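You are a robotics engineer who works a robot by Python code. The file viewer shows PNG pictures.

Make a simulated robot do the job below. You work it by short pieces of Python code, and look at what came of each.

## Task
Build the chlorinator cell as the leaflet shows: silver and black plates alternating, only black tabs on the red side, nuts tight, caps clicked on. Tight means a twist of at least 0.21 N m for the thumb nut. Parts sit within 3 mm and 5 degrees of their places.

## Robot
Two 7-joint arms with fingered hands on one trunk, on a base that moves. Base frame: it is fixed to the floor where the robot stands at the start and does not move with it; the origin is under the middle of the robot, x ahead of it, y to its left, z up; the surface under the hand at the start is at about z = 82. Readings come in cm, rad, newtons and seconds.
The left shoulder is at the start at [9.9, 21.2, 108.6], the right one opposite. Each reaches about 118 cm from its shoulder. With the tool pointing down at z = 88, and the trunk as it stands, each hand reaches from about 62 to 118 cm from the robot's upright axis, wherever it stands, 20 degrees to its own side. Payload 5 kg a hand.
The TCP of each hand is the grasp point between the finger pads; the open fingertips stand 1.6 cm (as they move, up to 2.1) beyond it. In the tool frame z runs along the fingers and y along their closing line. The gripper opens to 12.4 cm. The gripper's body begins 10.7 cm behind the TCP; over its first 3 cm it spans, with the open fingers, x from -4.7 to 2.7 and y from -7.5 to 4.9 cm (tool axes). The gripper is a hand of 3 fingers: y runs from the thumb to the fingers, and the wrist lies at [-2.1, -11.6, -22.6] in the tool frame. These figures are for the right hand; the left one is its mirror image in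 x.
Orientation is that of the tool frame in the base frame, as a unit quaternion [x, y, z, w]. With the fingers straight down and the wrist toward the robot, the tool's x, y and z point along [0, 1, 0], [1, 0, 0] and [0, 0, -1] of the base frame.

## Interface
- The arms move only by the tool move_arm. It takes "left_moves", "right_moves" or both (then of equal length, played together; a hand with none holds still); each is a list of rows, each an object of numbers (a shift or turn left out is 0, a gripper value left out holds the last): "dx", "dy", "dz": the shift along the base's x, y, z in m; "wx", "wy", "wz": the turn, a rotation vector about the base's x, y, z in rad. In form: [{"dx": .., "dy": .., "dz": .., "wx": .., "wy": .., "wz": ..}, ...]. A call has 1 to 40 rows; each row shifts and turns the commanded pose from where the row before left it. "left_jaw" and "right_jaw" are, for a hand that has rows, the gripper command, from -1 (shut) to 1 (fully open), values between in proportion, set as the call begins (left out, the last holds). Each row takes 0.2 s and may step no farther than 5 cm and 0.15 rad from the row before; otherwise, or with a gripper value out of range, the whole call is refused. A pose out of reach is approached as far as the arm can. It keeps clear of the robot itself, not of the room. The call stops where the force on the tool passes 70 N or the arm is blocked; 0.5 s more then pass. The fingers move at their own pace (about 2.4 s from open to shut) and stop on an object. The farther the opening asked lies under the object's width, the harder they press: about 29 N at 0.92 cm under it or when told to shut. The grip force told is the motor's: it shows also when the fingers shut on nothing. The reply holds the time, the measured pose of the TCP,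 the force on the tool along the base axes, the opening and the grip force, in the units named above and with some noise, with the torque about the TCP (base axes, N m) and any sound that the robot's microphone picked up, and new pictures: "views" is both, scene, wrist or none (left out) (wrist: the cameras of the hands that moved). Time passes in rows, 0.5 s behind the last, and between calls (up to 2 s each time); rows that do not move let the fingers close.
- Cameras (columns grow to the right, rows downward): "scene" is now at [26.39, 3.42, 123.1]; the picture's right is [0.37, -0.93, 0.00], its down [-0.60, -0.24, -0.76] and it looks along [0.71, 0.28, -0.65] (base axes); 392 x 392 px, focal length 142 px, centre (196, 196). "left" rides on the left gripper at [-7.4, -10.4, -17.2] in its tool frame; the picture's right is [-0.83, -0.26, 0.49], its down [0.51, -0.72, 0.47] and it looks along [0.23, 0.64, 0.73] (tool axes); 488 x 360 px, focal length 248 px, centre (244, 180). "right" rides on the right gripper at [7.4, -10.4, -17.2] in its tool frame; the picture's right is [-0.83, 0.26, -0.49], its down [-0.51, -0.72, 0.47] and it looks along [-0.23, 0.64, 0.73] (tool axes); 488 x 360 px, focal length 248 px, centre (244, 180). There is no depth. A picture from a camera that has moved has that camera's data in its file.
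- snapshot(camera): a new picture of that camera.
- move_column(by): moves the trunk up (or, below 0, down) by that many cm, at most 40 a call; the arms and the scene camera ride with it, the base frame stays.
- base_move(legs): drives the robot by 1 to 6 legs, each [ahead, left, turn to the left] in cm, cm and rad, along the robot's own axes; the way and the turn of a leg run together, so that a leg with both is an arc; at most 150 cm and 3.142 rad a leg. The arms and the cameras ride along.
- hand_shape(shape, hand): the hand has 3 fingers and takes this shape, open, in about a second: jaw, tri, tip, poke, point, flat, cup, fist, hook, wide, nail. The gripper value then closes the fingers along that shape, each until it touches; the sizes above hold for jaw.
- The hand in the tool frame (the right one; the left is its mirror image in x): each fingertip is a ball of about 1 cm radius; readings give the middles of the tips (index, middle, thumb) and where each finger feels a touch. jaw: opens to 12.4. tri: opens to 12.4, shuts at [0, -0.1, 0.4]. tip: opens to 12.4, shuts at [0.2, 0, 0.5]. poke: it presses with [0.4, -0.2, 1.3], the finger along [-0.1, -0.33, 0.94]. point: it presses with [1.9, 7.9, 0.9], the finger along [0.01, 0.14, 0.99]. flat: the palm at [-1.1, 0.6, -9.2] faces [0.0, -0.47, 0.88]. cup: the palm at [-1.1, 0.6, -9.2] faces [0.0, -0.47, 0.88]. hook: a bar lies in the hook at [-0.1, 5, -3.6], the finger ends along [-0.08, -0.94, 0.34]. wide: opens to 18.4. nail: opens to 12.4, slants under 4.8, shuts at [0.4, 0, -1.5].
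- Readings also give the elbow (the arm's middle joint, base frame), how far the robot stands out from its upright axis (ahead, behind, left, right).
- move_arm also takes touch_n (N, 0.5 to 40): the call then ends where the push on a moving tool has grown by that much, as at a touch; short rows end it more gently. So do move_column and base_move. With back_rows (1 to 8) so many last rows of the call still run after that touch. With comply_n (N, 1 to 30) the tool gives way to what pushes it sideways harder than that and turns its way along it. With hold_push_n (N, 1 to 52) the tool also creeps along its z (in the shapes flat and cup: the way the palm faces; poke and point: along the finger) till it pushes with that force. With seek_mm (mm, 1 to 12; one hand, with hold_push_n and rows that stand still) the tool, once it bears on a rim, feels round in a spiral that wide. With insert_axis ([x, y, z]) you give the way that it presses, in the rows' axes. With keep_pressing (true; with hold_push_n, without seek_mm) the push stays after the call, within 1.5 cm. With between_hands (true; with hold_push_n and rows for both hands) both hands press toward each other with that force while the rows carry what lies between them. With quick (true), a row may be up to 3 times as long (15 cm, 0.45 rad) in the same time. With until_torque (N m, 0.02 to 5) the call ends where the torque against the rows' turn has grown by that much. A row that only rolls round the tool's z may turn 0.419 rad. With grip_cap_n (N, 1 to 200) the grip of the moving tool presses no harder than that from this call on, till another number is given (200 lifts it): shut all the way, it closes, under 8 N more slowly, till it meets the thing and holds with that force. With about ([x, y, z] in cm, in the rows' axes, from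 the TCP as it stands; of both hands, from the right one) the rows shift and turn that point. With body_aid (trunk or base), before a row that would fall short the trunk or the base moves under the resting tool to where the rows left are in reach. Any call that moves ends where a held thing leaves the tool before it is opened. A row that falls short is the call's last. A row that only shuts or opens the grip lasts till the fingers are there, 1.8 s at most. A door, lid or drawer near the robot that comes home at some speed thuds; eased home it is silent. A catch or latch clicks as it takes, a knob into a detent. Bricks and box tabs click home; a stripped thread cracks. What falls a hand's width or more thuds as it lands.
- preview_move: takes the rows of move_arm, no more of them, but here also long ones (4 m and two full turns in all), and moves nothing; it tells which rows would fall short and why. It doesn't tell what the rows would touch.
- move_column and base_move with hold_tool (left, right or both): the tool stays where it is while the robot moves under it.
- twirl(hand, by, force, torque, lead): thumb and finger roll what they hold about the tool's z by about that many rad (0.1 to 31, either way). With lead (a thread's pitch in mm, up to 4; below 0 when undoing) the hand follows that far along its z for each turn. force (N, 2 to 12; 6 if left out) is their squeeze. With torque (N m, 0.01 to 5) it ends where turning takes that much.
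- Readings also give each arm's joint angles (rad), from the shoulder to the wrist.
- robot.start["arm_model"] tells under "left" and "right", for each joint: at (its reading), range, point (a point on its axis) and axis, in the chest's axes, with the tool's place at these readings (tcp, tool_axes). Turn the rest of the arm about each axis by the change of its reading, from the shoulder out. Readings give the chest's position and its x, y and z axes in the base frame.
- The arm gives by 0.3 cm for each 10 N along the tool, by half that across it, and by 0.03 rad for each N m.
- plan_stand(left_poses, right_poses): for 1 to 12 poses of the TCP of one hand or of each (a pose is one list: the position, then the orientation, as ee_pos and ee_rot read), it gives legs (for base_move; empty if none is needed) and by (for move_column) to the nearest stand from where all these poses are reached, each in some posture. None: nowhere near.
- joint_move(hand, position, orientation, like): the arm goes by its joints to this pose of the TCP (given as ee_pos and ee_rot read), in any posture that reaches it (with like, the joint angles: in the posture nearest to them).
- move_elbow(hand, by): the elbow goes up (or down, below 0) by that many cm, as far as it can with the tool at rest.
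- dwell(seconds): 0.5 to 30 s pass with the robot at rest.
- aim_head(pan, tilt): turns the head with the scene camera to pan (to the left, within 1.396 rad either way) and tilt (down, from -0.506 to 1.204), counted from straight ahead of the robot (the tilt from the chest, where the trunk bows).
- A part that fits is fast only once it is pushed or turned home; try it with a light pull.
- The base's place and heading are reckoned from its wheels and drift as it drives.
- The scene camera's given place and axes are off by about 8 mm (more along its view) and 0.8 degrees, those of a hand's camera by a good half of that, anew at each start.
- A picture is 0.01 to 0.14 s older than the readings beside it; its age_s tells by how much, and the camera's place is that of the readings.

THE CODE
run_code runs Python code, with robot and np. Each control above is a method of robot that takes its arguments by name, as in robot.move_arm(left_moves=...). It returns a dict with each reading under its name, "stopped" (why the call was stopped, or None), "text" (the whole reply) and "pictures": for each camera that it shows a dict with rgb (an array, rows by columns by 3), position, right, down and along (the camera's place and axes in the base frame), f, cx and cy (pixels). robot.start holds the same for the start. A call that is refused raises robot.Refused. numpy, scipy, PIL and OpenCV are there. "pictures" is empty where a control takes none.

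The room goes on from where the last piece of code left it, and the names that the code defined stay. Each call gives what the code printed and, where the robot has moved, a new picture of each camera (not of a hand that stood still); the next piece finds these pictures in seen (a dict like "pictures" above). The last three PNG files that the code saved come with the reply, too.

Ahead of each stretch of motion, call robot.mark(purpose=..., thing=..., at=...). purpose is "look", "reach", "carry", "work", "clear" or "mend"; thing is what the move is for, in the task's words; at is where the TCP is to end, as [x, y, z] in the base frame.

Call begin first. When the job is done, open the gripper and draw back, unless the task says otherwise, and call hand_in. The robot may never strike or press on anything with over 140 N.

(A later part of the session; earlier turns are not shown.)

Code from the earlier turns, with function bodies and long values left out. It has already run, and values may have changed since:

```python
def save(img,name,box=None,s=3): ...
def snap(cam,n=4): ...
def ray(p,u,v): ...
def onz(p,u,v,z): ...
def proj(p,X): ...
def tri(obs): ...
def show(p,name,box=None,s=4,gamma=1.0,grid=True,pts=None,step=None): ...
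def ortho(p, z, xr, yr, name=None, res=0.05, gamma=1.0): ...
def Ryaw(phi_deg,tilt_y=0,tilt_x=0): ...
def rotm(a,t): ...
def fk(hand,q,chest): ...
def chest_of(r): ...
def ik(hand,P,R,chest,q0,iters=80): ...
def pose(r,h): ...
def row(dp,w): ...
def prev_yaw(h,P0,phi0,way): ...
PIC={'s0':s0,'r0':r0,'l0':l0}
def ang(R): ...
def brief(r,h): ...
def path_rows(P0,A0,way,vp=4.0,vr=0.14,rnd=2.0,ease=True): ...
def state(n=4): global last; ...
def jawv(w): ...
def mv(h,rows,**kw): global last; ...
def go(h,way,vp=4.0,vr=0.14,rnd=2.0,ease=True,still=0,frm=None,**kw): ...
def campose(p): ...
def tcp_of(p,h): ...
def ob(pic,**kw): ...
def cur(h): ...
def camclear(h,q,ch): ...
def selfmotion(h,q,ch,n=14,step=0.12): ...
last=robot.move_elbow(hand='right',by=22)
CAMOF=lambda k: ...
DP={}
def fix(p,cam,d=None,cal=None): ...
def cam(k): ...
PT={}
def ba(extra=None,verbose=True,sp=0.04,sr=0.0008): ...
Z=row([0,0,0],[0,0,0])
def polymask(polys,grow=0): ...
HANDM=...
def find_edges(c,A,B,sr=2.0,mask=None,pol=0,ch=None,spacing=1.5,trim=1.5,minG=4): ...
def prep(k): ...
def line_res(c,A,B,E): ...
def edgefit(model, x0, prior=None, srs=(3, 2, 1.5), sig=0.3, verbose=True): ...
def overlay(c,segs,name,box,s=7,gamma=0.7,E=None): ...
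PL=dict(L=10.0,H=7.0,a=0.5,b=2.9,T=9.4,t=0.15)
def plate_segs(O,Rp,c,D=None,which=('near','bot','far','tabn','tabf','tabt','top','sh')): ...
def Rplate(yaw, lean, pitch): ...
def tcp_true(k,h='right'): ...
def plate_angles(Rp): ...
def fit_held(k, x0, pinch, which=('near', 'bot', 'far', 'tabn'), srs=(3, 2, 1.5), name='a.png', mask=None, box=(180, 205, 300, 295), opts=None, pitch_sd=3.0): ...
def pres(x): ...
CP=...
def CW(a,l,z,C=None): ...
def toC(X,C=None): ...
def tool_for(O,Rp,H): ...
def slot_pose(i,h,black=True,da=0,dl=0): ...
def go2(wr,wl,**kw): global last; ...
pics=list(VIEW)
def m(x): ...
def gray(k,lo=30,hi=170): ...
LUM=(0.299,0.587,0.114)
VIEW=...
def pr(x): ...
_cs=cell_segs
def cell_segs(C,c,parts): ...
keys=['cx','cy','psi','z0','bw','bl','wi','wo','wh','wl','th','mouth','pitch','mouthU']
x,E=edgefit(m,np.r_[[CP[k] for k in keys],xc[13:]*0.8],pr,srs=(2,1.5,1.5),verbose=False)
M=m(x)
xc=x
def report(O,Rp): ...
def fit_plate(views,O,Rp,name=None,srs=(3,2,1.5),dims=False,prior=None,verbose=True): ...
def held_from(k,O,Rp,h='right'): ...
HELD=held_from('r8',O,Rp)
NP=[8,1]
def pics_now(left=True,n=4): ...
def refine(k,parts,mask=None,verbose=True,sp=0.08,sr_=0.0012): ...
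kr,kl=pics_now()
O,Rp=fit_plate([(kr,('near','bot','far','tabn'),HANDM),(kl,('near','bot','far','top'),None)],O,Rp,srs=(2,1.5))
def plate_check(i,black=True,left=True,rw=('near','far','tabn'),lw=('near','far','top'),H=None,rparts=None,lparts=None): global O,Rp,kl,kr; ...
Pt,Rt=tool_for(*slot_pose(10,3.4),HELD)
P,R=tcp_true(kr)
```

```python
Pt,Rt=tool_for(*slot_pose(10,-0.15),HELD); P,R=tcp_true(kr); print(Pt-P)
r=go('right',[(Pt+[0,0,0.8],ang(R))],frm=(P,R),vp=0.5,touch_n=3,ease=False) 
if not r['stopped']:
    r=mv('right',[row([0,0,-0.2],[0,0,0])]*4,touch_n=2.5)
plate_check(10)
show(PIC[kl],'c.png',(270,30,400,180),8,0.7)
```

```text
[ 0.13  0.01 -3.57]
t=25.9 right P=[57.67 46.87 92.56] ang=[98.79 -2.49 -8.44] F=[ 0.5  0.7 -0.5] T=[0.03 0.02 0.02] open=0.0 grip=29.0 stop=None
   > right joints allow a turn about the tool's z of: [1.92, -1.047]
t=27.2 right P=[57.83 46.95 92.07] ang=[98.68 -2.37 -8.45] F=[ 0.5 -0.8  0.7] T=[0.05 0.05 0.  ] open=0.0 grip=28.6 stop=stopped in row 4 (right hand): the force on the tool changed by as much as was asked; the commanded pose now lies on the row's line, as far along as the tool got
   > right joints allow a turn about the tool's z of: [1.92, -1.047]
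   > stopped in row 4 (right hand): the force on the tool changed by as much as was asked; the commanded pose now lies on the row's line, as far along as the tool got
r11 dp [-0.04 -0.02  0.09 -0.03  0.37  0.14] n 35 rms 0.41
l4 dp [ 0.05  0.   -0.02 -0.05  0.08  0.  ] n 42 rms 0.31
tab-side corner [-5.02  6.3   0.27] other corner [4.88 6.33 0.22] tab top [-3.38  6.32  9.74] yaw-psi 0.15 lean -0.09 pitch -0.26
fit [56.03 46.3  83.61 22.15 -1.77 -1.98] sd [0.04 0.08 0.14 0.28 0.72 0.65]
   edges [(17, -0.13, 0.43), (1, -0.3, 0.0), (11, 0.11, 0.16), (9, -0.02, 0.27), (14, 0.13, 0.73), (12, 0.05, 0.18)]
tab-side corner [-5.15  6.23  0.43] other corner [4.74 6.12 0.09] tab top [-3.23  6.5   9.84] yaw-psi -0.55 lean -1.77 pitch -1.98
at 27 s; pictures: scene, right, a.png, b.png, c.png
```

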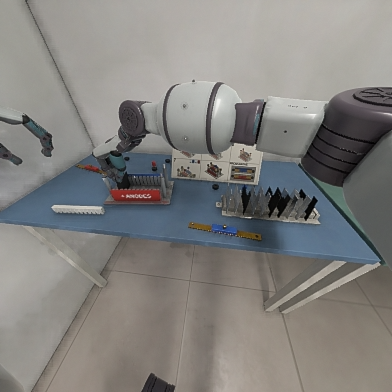

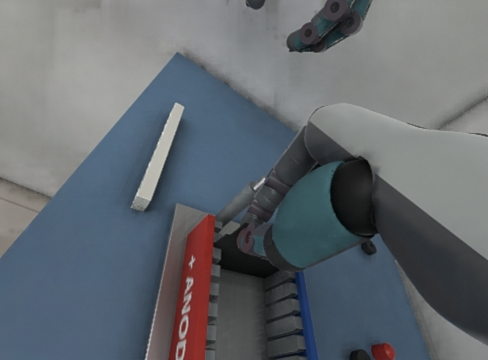

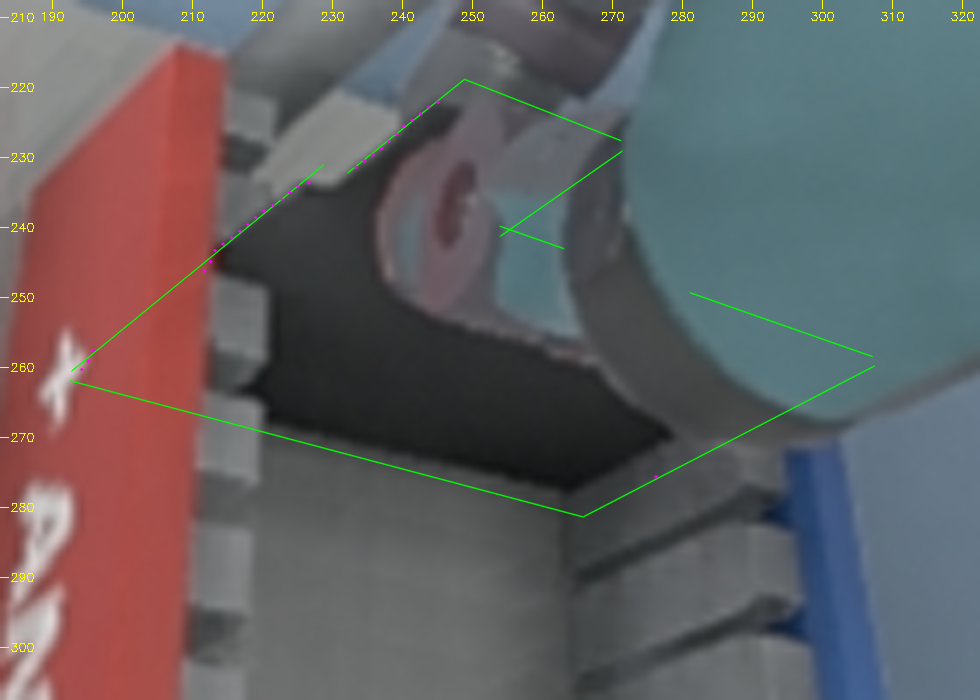

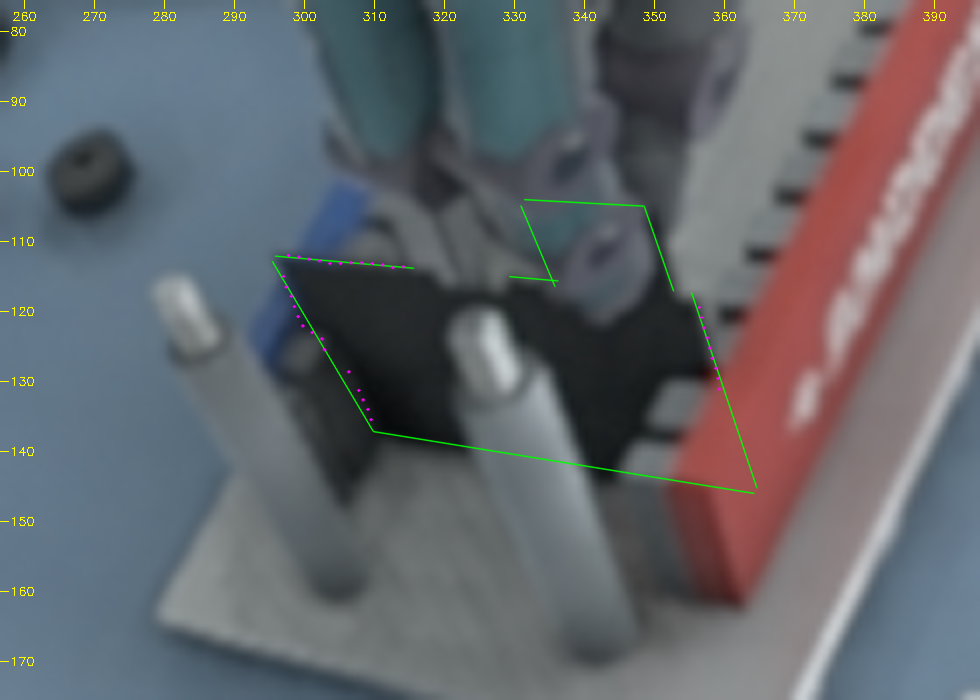

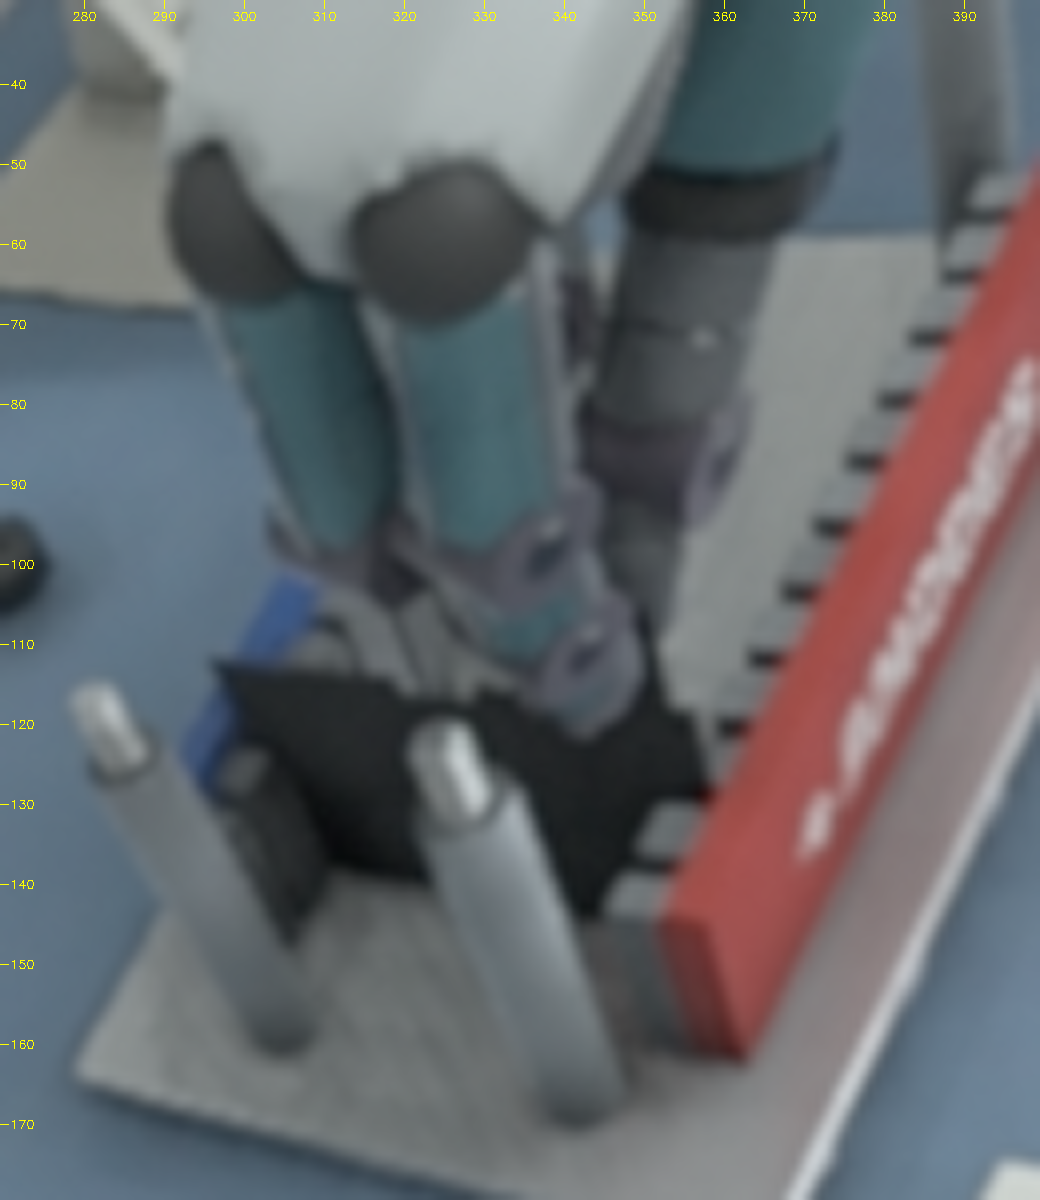

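```python
ba_=None
RACK={}
u_r=np.array([np.cos(np.radians(15.15)),np.sin(np.radians(15.15)),0]); n_r=np.array([-u_r[1],u_r[0],0])
for i in range(1,12):
    F=PT[f'F{i}']; s=f'{i} F u={F@u_r:.2f} n={F@n_r:.2f} z={F[2]:.2f}'
    for nm in ('Ta','Tb','N'):
        if f'{nm}{i}' in PT: X=PT[f'{nm}{i}']; s+=f' | {nm} u={X@u_r:.2f} n={X@n_r:.2f} z={X[2]:.2f}'
    print(s)
```

```text
1 F u=73.78 n=-11.76 z=89.92 | Ta u=64.37 n=-11.80 z=92.29 | Tb u=66.54 n=-11.92 z=92.50
2 F u=73.85 n=-14.81 z=89.89 | Ta u=64.20 n=-15.00 z=92.45 | Tb u=66.56 n=-15.10 z=92.59
3 F u=73.79 n=-17.93 z=89.88 | Ta u=64.24 n=-18.04 z=92.31 | Tb u=66.59 n=-18.06 z=92.37 | N u=63.92 n=-17.63 z=82.86
4 F u=73.80 n=-21.04 z=89.95 | Ta u=64.19 n=-21.21 z=92.48 | Tb u=66.60 n=-21.25 z=92.57
5 F u=73.84 n=-24.13 z=89.92 | Ta u=64.20 n=-24.29 z=92.40 | Tb u=66.58 n=-24.35 z=92.59
6 F u=73.84 n=-27.22 z=89.92 | N u=63.96 n=-26.92 z=82.88
7 F u=73.82 n=-30.32 z=89.96 | N u=63.95 n=-30.05 z=82.96
8 F u=73.87 n=-32.83 z=89.93 | Ta u=64.20 n=-32.74 z=92.58 | Tb u=66.60 n=-32.75 z=92.66
9 F u=73.88 n=-36.52 z=89.89 | Ta u=64.22 n=-36.65 z=92.36 | Tb u=66.63 n=-36.63 z=92.40
10 F u=73.85 n=-39.64 z=89.87 | Ta u=72.11 n=-22.29 z=60.11 | N u=63.96 n=-39.36 z=83.00
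11 F u=73.83 n=-42.10 z=89.96 | Ta u=64.32 n=-41.86 z=92.25 | N u=63.92 n=-42.45 z=83.08
at 27 s; pictures: none, as the robot has not moved
```

```python
TABN={1:-11.86,2:-15.0,3:-18.03,4:-21.18,5:-24.28,6:-27.3,7:-30.4,8:-32.77,9:-36.6,10:-39.7}
PINCH=np.array([0.2,0.12,0.4])
def rack_grasp(i,A,v=8.45,u=1.55):
    n=TABN[i]+(0.12 if i!=8 else -0.12); G=u_r*(63.9+u)+n_r*n; G[2]=82.97+v
    return G-Ryaw(*A)@PINCH
def release(w=1.1):
    return mv('right',[Z],jaw=jawv(w))
A_black=np.array([91.0,0,-7.0])
def to_rack(i,A,w=1.45,via=None,zt=100.5):
    Pg=rack_grasp(i,A); P,R=cur('right'); a=ang(R)
    robot.mark(purpose='reach',thing=('black' if i in (3,6,7,10,11) else 'silver')+' plate',at=[float(v) for v in Pg])
    way=[(np.r_[P[:2],zt-1.5],a)]+(via or [])+[(np.r_[Pg[:2],zt-2],A),(Pg+[0,0,3.2],A)]
    go('right',way,frm=(P,R),jaw=jawv(w),rnd=2.5,vp=4.5)
    return Pg
def down_to(Pg,A):
    r=go('right',[(Pg,A)],vp=0.8,touch_n=4,frm=cur('right'),ease=False)
    P,R=cur('right'); print('miss',P-Pg,ang(R)-A); return r
P,R=cur('right')
robot.mark(purpose='clear',thing='black plate',at=[float(v) for v in P+[0,0,6]])
release(1.1)
Pg=to_rack(10,A_black); print(last['right_elbow'],camclear('right',last['right_joint angles'],chest_of(last)))
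kr,kl=pics_now(); c=cam(kr)
Oq=u_r*63.9+n_r*(TABN[10]+0.35)+[0,0,82.97]
overlay(c,plate_segs(Oq,Rplate(15.15,2.3,0),c),'a.png',(160,170,320,320),7); show(PIC[kl],'b.png',(270,30,440,200),7,0.7)
```

```text
t=28.7 right P=[57.82 46.95 92.05] ang=[98.68 -2.38 -8.56] F=[-0.3 -0.2  0.3] T=[ 0.01  0.02 -0.03] open=1.41 grip=0.1 stop=None
   > right joints allow a turn about the tool's z of: [1.92, -1.047]
t=33.3 right P=[ 73.53 -21.06  95.02] ang=[91.15  0.05 -6.77] F=[-0.2  0.5  0.6] T=[-0.02 -0.01 -0.01] open=1.65 grip=0.0 stop=None
   > right joints allow a turn about the tool's z of: [3.665, -2.094]
[39.04, -59.5, 109.75] (np.float64(8.301514374338279), np.float64(7.190358331107655))
at 33 s; pictures: scene, right, a.png, b.png
```

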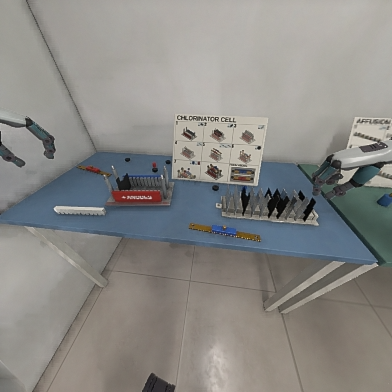

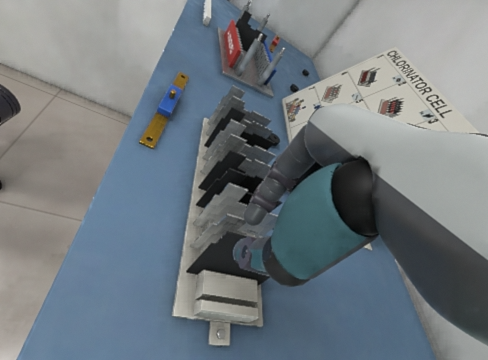

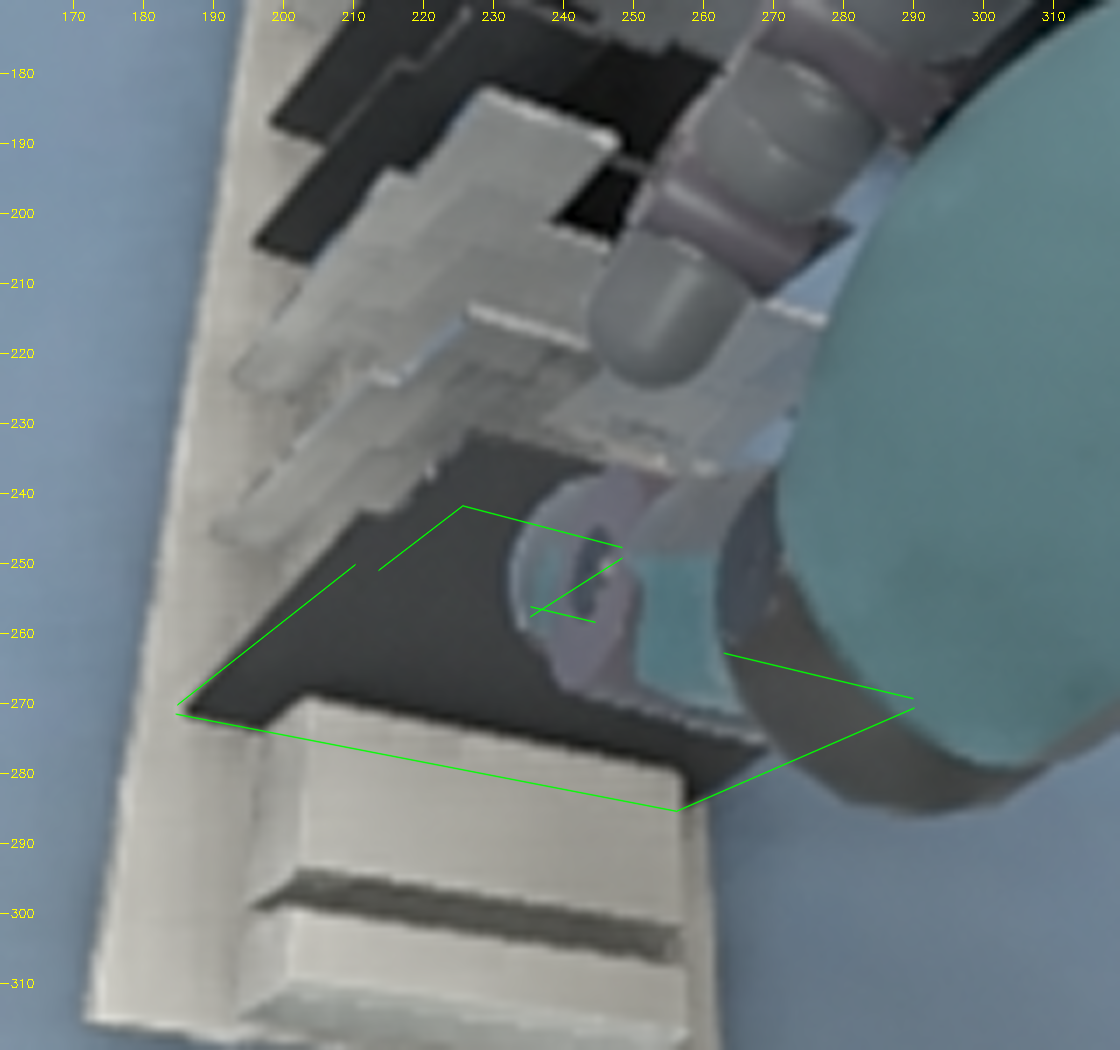

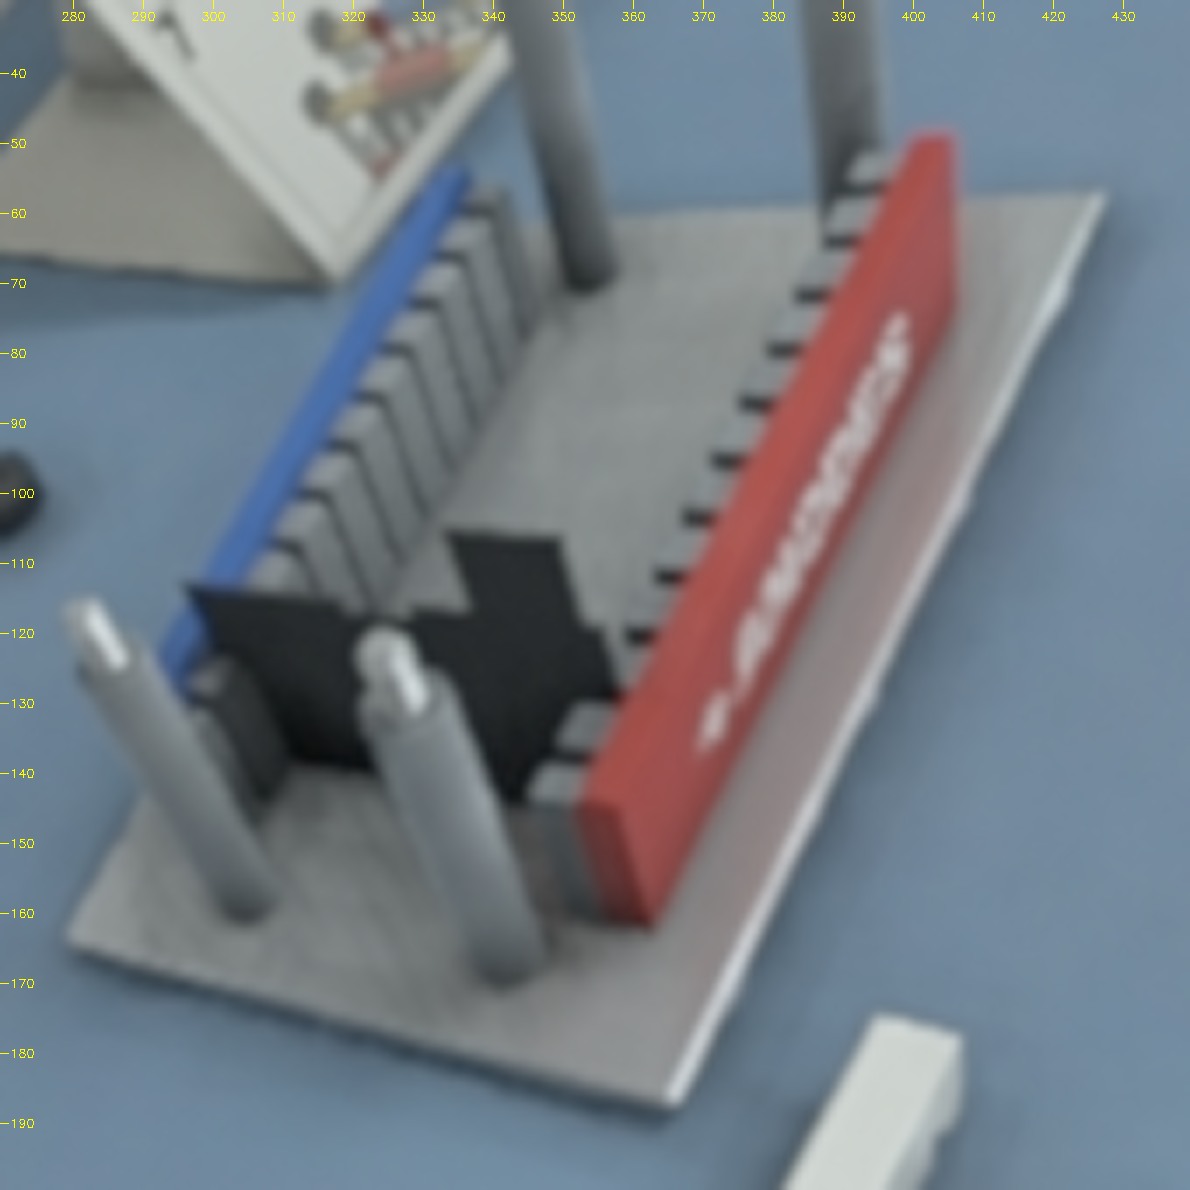

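```python
X=onz(c,226.3,231.3,92.45); print(X@u_r,X@n_r)
X9=onz(c,226.3,213.5,92.45); print(X9@u_r,X9@n_r)
TABN[10]=float(X@n_r)-0.07-0.24   # centre of the sheet, aim a little toward upright
Pg=rack_grasp(10,A_black); down_to(Pg,A_black)
r=mv('right',[Z],jaw=-1); print(r['right_fingertips'])
kr,_=pics_now(False,2); show(PIC[kr],'a.png',(160,170,320,320),6,0.7)
```

```text
64.28640734440519 -38.59483613266063
64.19964824885925 -36.65886321800485
t=35.0 right P=[ 73.51 -20.65  91.79] ang=[91.04  0.05 -6.77] F=[0.1 0.  0. ] T=[-0.01  0.05  0.02] open=1.65 grip=0.1 stop=None
   > right joints allow a turn about the tool's z of: [3.665, -2.269]
miss [ 0.05 -0.21 -0.08] [0.   0.19 0.05]
t=36.7 right P=[ 73.53 -20.63  91.77] ang=[91.04  0.17 -6.77] F=[-0.5  0.1  0.2] T=[0.01 0.02 0.03] open=0.0 grip=28.3 stop=None
   > right joints allow a turn about the tool's z of: [3.665, -2.269]
[[0.43, 0.58, 0.52], [-1.25, -0.33, -6.41], [0.04, -0.81, 0.19]]
at 37 s; pictures: scene, right, a.png
```

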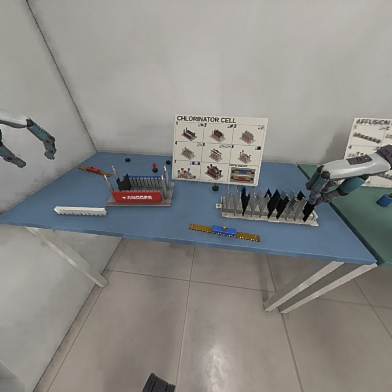

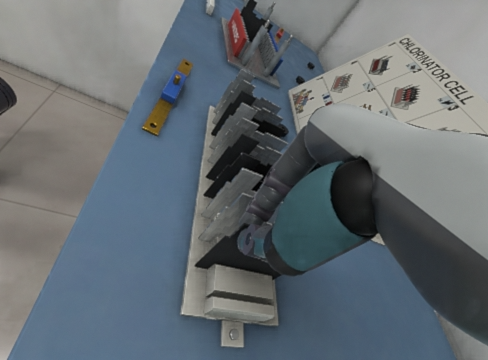

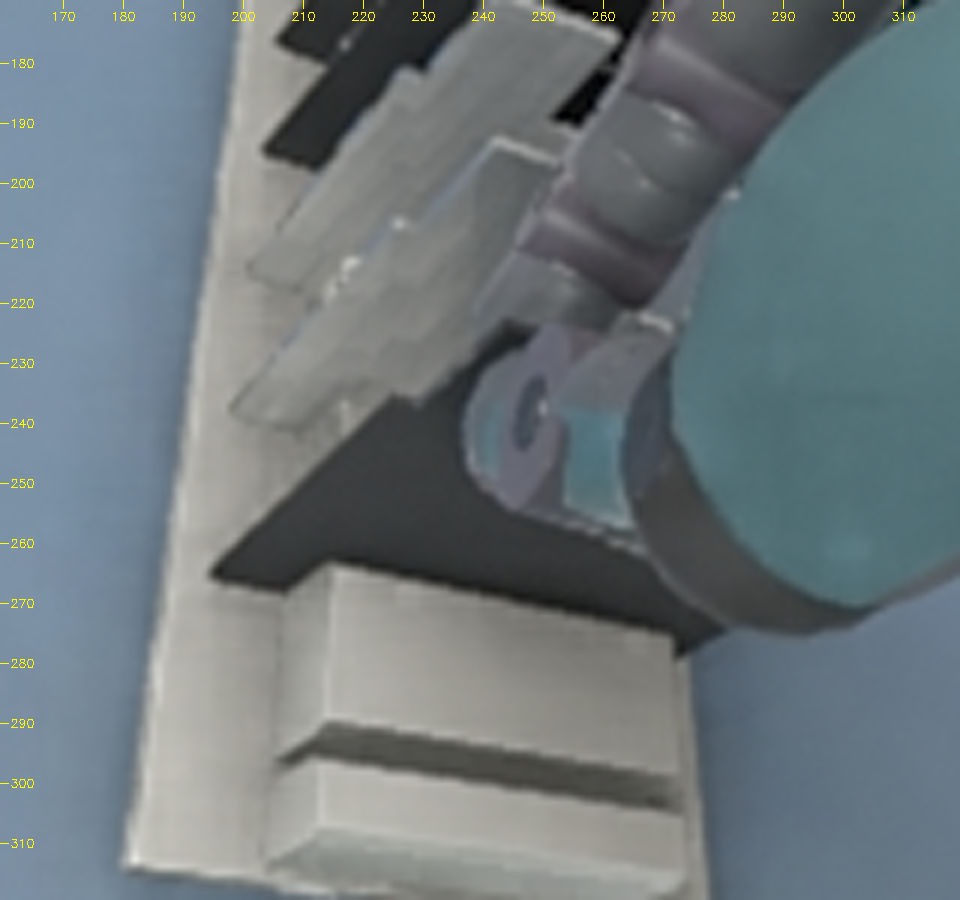

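```python
def carry(i,H,black=True,h=7.7,via=None,vr=0.14):
    Pt,Rt=tool_for(*slot_pose(i,h,black),H); At=ang(Rt); P,R=cur('right'); a=ang(R)
    robot.mark(purpose='carry',thing=('black' if black else 'silver')+' plate',at=[float(v) for v in Pt-[0,0,h]])
    go('right',[(P+[0,0,3.5],a)],frm=(P,R),vp=1.4,ease=False) if False else None
    up=np.r_[P[:2],104.5]
    way=[(up,a)]+(via or [])+[(np.r_[Pt[:2],106.0],At),(Pt,At)]
    rows=[row([0,0,0.6],[0,0,0]),row([0,0,1.2],[0,0,0])]+path_rows(P+[0,0,1.8],a,way,vp=4.0,vr=vr,rnd=2.0)+[Z]
    while len(rows)>40: mv('right',rows[:20]); rows=rows[20:]
    return mv('right',rows)
def measure(i,black=True,H=None,rw=('near','bot','far','tabn'),lw=('near','bot','far','top'),srs=(4,2.5,1.5),rparts=None,lparts=None,new=True,init=None):
    global O,Rp,kr,kl,HELD
    if new: kr,kl=pics_now()
    lo=max(1,i-5); hi=i-1
    refine(kr,rparts or [f'rti/{lo}:{i}','rbo','rLt','rLv','bL',f'bti/{lo}:{hi}',f'bto/{lo}:{hi}',f'T+/{lo}:{i}',f'T-/{lo}:{i}',f'U+/{lo}:{hi}',f'U-/{lo}:{hi}'],HANDM)
    refine(kl,lparts or ['rti','rbo','rLv','rRv','rRt','rLt','bLL','bR','bF','T+/1:8','T-/1:8'])
    H=H or HELD; P,R=tcp_true(kr); O=P+R@H[0]; Rp=R@H[1]; report(O,Rp)
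    G=P+R@PINCH
    if init is not None: O,Rp=init
    def prior(x):
        g=Rplate(*x[3:6]).T@(G-x[:3]); return (g-[1.5,8.4,0.0])/[0.3,0.3,0.15]
    O,Rp=fit_plate([(kr,rw,HANDM),(kl,lw,None)],O,Rp,srs=srs,prior=prior); report(O,Rp); print('grip at',Rp.T@(G-O))
    HELD=held_from(kr,O,Rp)
H_black=HELD
carry(8,H_black); measure(8,H=H_black)
```

```text
t=42.2 right P=[58.77 44.   99.6 ] ang=[98.65 -2.63 -8.89] F=[ 0.   0.5 -1. ] T=[0.   0.03 0.01] open=0.0 grip=29.4 stop=None
   > right joints allow a turn about the tool's z of: [1.571, -1.222]
r14 dp [-0.1  -0.14  0.08  0.01  0.16 -0.  ] n 33 rms 0.37
l6 dp [ 0.05  0.04 -0.01 -0.05  0.09 -0.04] n 34 rms 0.28
tab-side corner [-5.15  3.33  7.73] other corner [4.75 3.35 7.75] tab top [-3.57  3.31 17.21] yaw-psi 0.09 lean 0.15 pitch 0.1
fit [57.3  43.26 90.88 23.84 -2.04  0.42] sd [0.02 0.02 0.03 0.12 0.16 0.19]
   edges [(28, -0.42, 0.21), (42, 0.15, 0.31), (11, -0.01, 0.24), (12, 0.1, 0.07), (26, -0.22, 0.25), (40, 0.15, 0.17), (23, -0.03, 0.18), (14, -0.06, 0.1)]
tab-side corner [-5.15  2.93  7.7 ] other corner [4.75 3.13 7.77] tab top [-3.63  3.3  17.18] yaw-psi 1.15 lean -2.04 pitch 0.42
grip at [ 1.48  8.31 -0.05]
at 42 s; pictures: scene, right, a.png, b.png
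```

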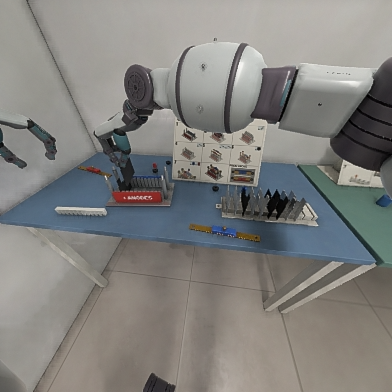

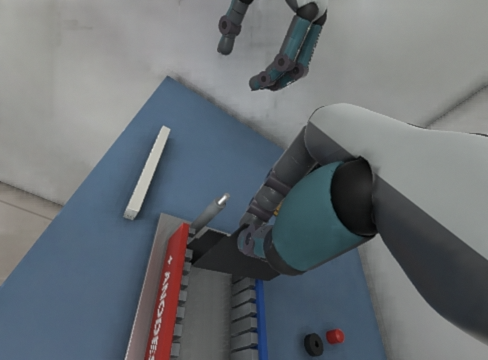

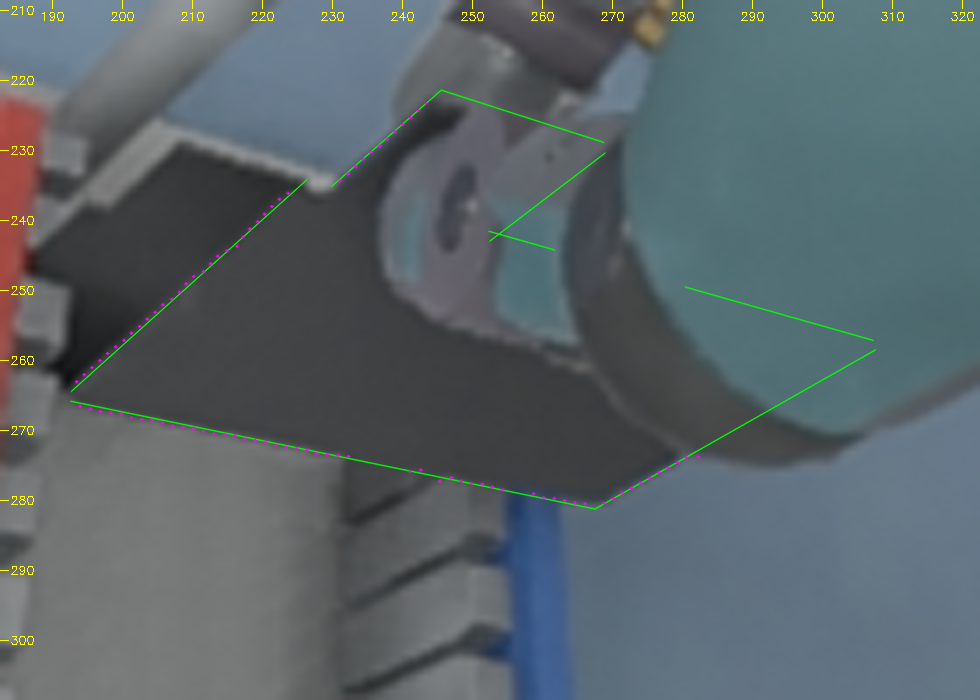

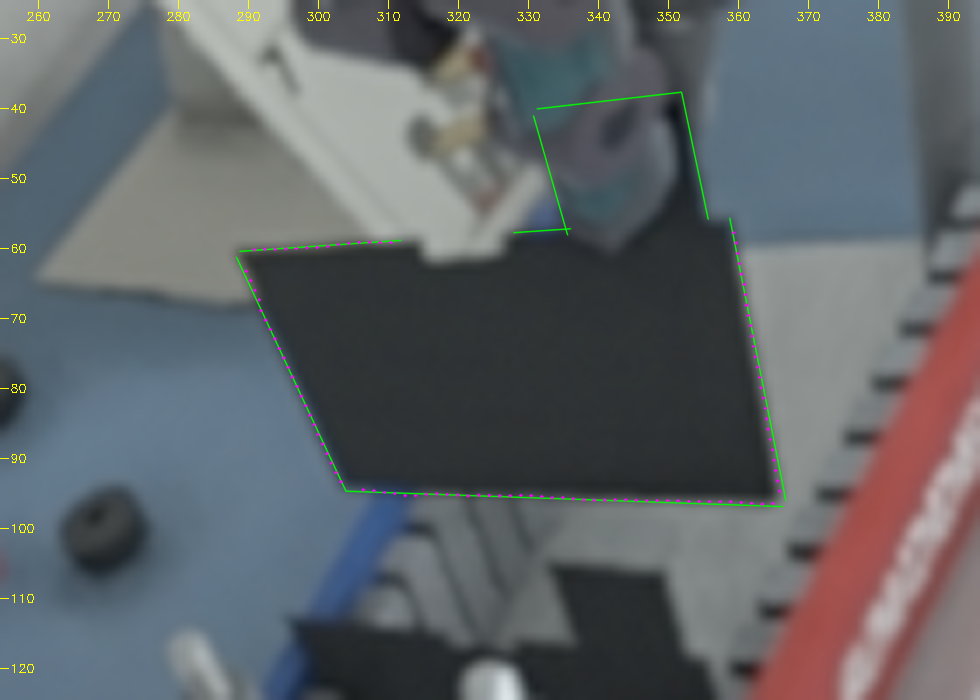

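```python
def approach(i,black=True,h=5.55):
    Pt,Rt=tool_for(*slot_pose(i,h,black),HELD); P,R=tcp_true(kr); print('step',Pt-P,ang(Rt)-ang(R))
    return go('right',[(Pt,ang(Rt))],frm=(P,R),vp=1.0,still=1)
approach(8); measure(8,srs=(2,1.5))
```

```text
step [ 0.27  0.04 -2.16] [-1.21  0.94 -1.86]
t=43.4 right P=[59.01 44.11 97.39] ang=[ 97.47  -1.39 -10.72] F=[ 0.   0.  -0.9] T=[-0.04  0.04 -0.03] open=0.0 grip=28.5 stop=None
   > right joints allow a turn about the tool's z of: [1.571, -1.222]
r15 dp [-0.02 -0.05  0.13 -0.01  0.06 -0.06] n 32 rms 0.36
l7 dp [ 0.04 -0.01 -0.03 -0.03  0.05 -0.02] n 33 rms 0.3
tab-side corner [-4.97  3.24  5.57] other corner [4.93 3.22 5.55] tab top [-3.36  3.23 15.05] yaw-psi -0.07 lean 0.04 pitch -0.1
fit [57.32 43.61 88.78 22.37  0.17 -0.11] sd [0.02 0.02 0.03 0.13 0.18 0.22]
   edges [(29, -0.46, 0.18), (40, 0.24, 0.28), (11, -0.11, 0.2), (12, 0.11, 0.07), (24, -0.24, 0.27), (36, 0.12, 0.26), (22, -0.02, 0.14), (9, 0.14, 0.45)]
tab-side corner [-5.01  3.24  5.6 ] other corner [4.89 3.19 5.58] tab top [-3.39  3.2  15.07] yaw-psi -0.33 lean 0.17 pitch -0.11
grip at [ 1.51  8.28 -0.07]
at 43 s; pictures: scene, right, a.png, b.png
```

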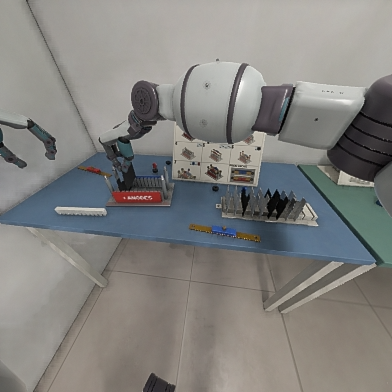

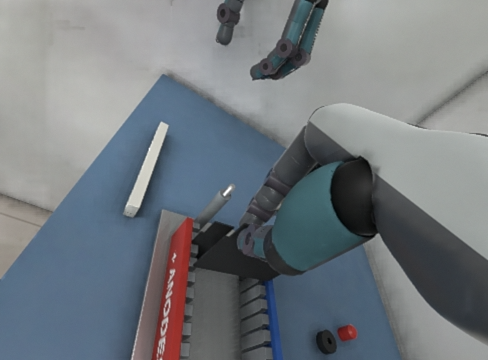

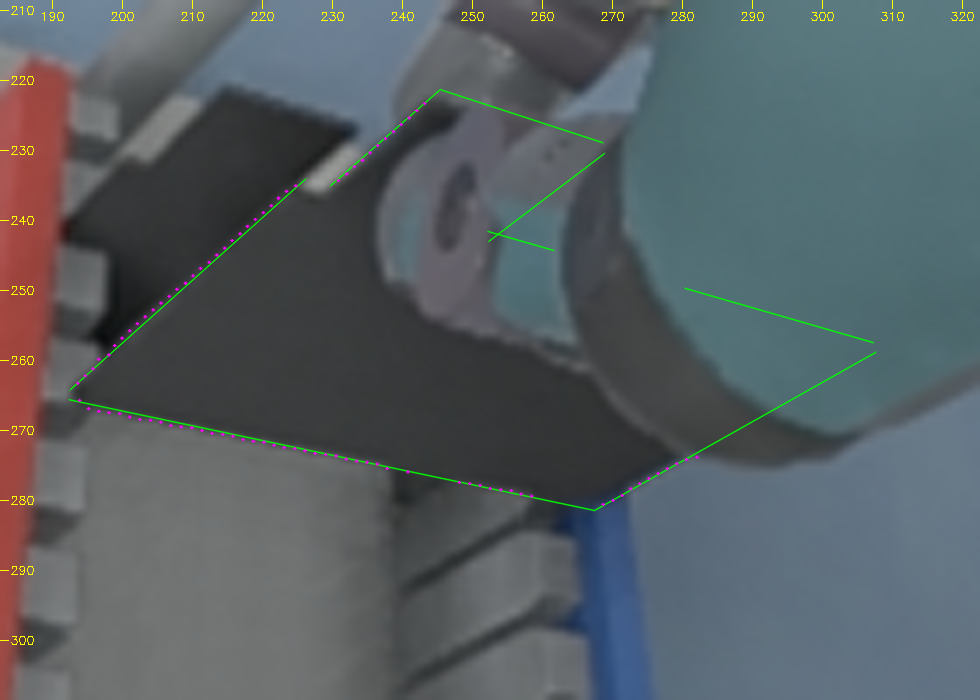

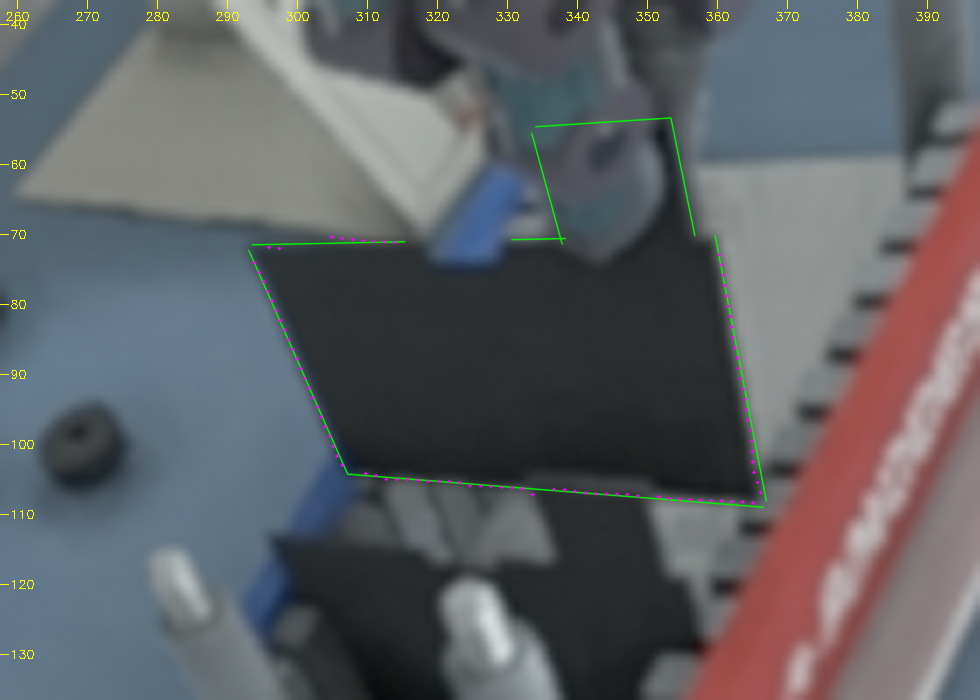

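```python
def insert(i,black=True,h=0.1,tn=3.5):
    Pt,Rt=tool_for(*slot_pose(i,h,black),HELD); P,R=tcp_true(kr); d=Pt-P; print('step',d)
    rows=[row([d[0]*0.7,d[1]*0.7,-0.25],[0,0,0]),row([d[0]*0.3,d[1]*0.3,-0.3],[0,0,0])]+[row([0,0,-0.35],[0,0,0])]*2
    rest=-d[2]-1.25; n=int(np.ceil(rest/0.48)); rows+=[row([0,0,-rest/n],[0,0,0])]*n
    r=mv('right',rows,touch_n=tn)
    P2,R2=cur('right'); print('went down',P[2]-P2[2],'of',-d[2]); return r
def look():
    global kr,kl
    kr,kl=pics_now(n=3); show(PIC[kr],'a.png',(170,170,320,310),7,0.7); show(PIC[kl],'b.png',(270,20,440,190),6,0.7)
insert(8); look()
```

```text
step [ 0.04  0.01 -5.49]
t=46.9 right P=[59.09 44.19 92.04] ang=[ 97.59  -1.41 -10.84] F=[0.1 0.4 0.9] T=[0.   0.02 0.01] open=0.0 grip=28.5 stop=stopped in row 13 (right hand): the force on the tool changed by as much as was asked; the commanded pose now lies on the row's line, as far along as the tool got
   > right joints allow a turn about the tool's z of: [2.269, -1.222]
   > stopped in row 13 (right hand): the force on the tool changed by as much as was asked; the commanded pose now lies on the row's line, as far along as the tool got
went down 5.318875896361519 of 5.493192383396604
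at 47 s; pictures: scene, right, a.png, b.png
```

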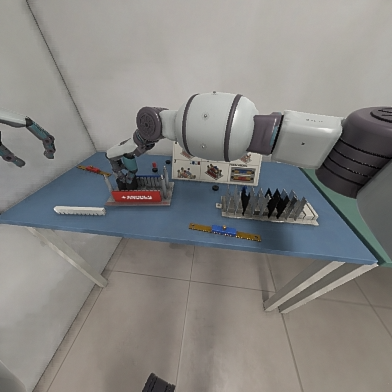

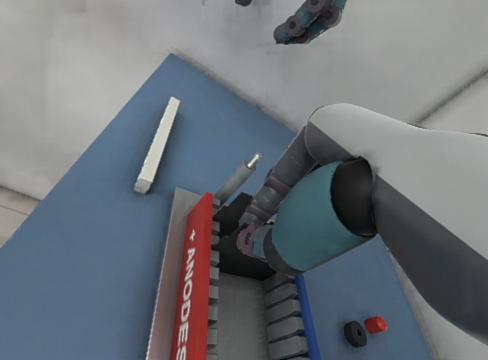

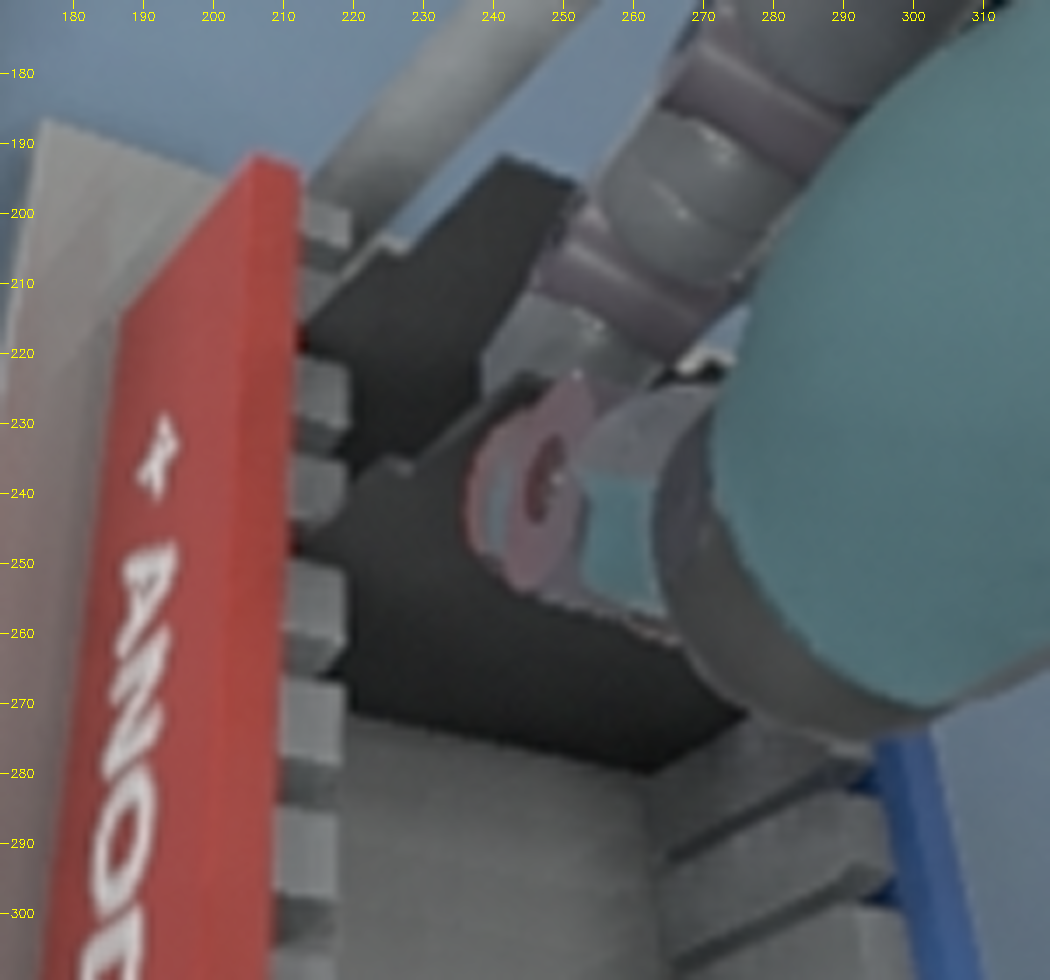

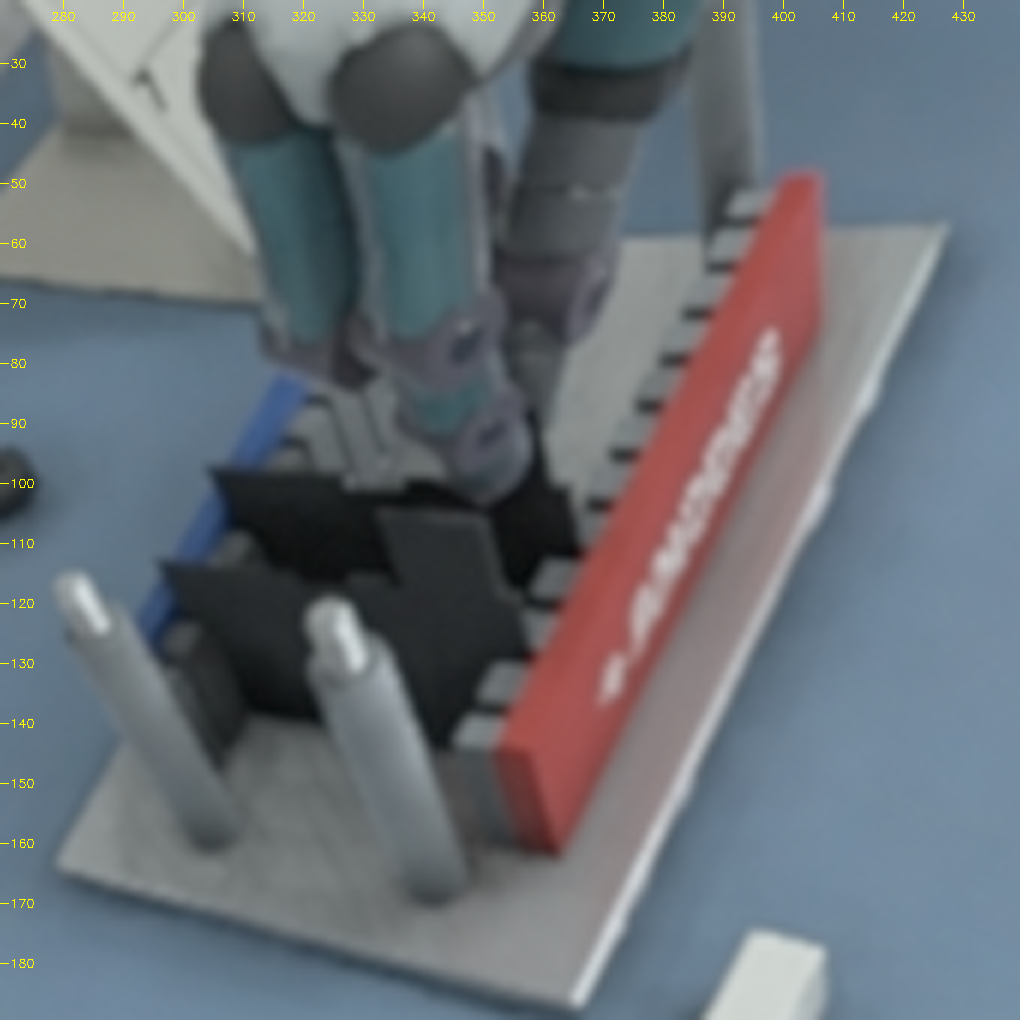

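```python
def rack_view(i,box=(170,170,310,300)):
    global kr,kl
    kr,kl=pics_now(n=3); c=cam(kr); segs=[]
    for j in (i-1,i,i+1):
        if j in LEFT_IN:
            A=u_r*64.26+n_r*TABN[j]+[0,0,92.45]; segs.append((A,A+u_r*2.44,(0,255,0) if j==i else (255,255,0)))
    overlay(c,segs,'a.png',box,8); show(PIC[kl],'b.png',(270,20,440,190),6,0.7); return c
LEFT_IN=set(range(1,10))
def next_plate(i,A,via=None,w=0.95,rel=0.75):
    P,R=cur('right'); robot.mark(purpose='clear',thing='plate',at=[float(v) for v in P+[0,0,6]])
    release(rel); Pg=to_rack(i,A,w=w,via=via); print(last['right_elbow'],last['right_joint angles'],camclear('right',last['right_joint angles'],chest_of(last)))
    return rack_view(i)
A_black=np.array([90.5,0,-8.0])
c=next_plate(7,A_black,w=0.75)
```

```text
t=48.4 right P=[59.08 44.2  92.03] ang=[ 97.59  -1.41 -10.84] F=[-0.4  0.  -0.4] T=[ 0.01  0.01 -0.01] open=0.73 grip=0.1 stop=None
   > right joints allow a turn about the tool's z of: [2.269, -1.222]
t=52.1 right P=[ 71.31 -12.23  94.75] ang=[90.69 -0.05 -7.8 ] F=[-1.   0.5  0.8] T=[0.03 0.06 0.  ] open=0.87 grip=0.0 stop=None
   > right joints allow a turn about the tool's z of: [3.491, -2.443]
[41.6, -56.96, 109.32] [2.213, 0.92, -1.44, 1.758, 2.155, -1.138, -0.831] (np.float64(9.412466816101674), np.float64(5.655886648326703))
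at 52 s; pictures: scene, right, a.png, b.png
```

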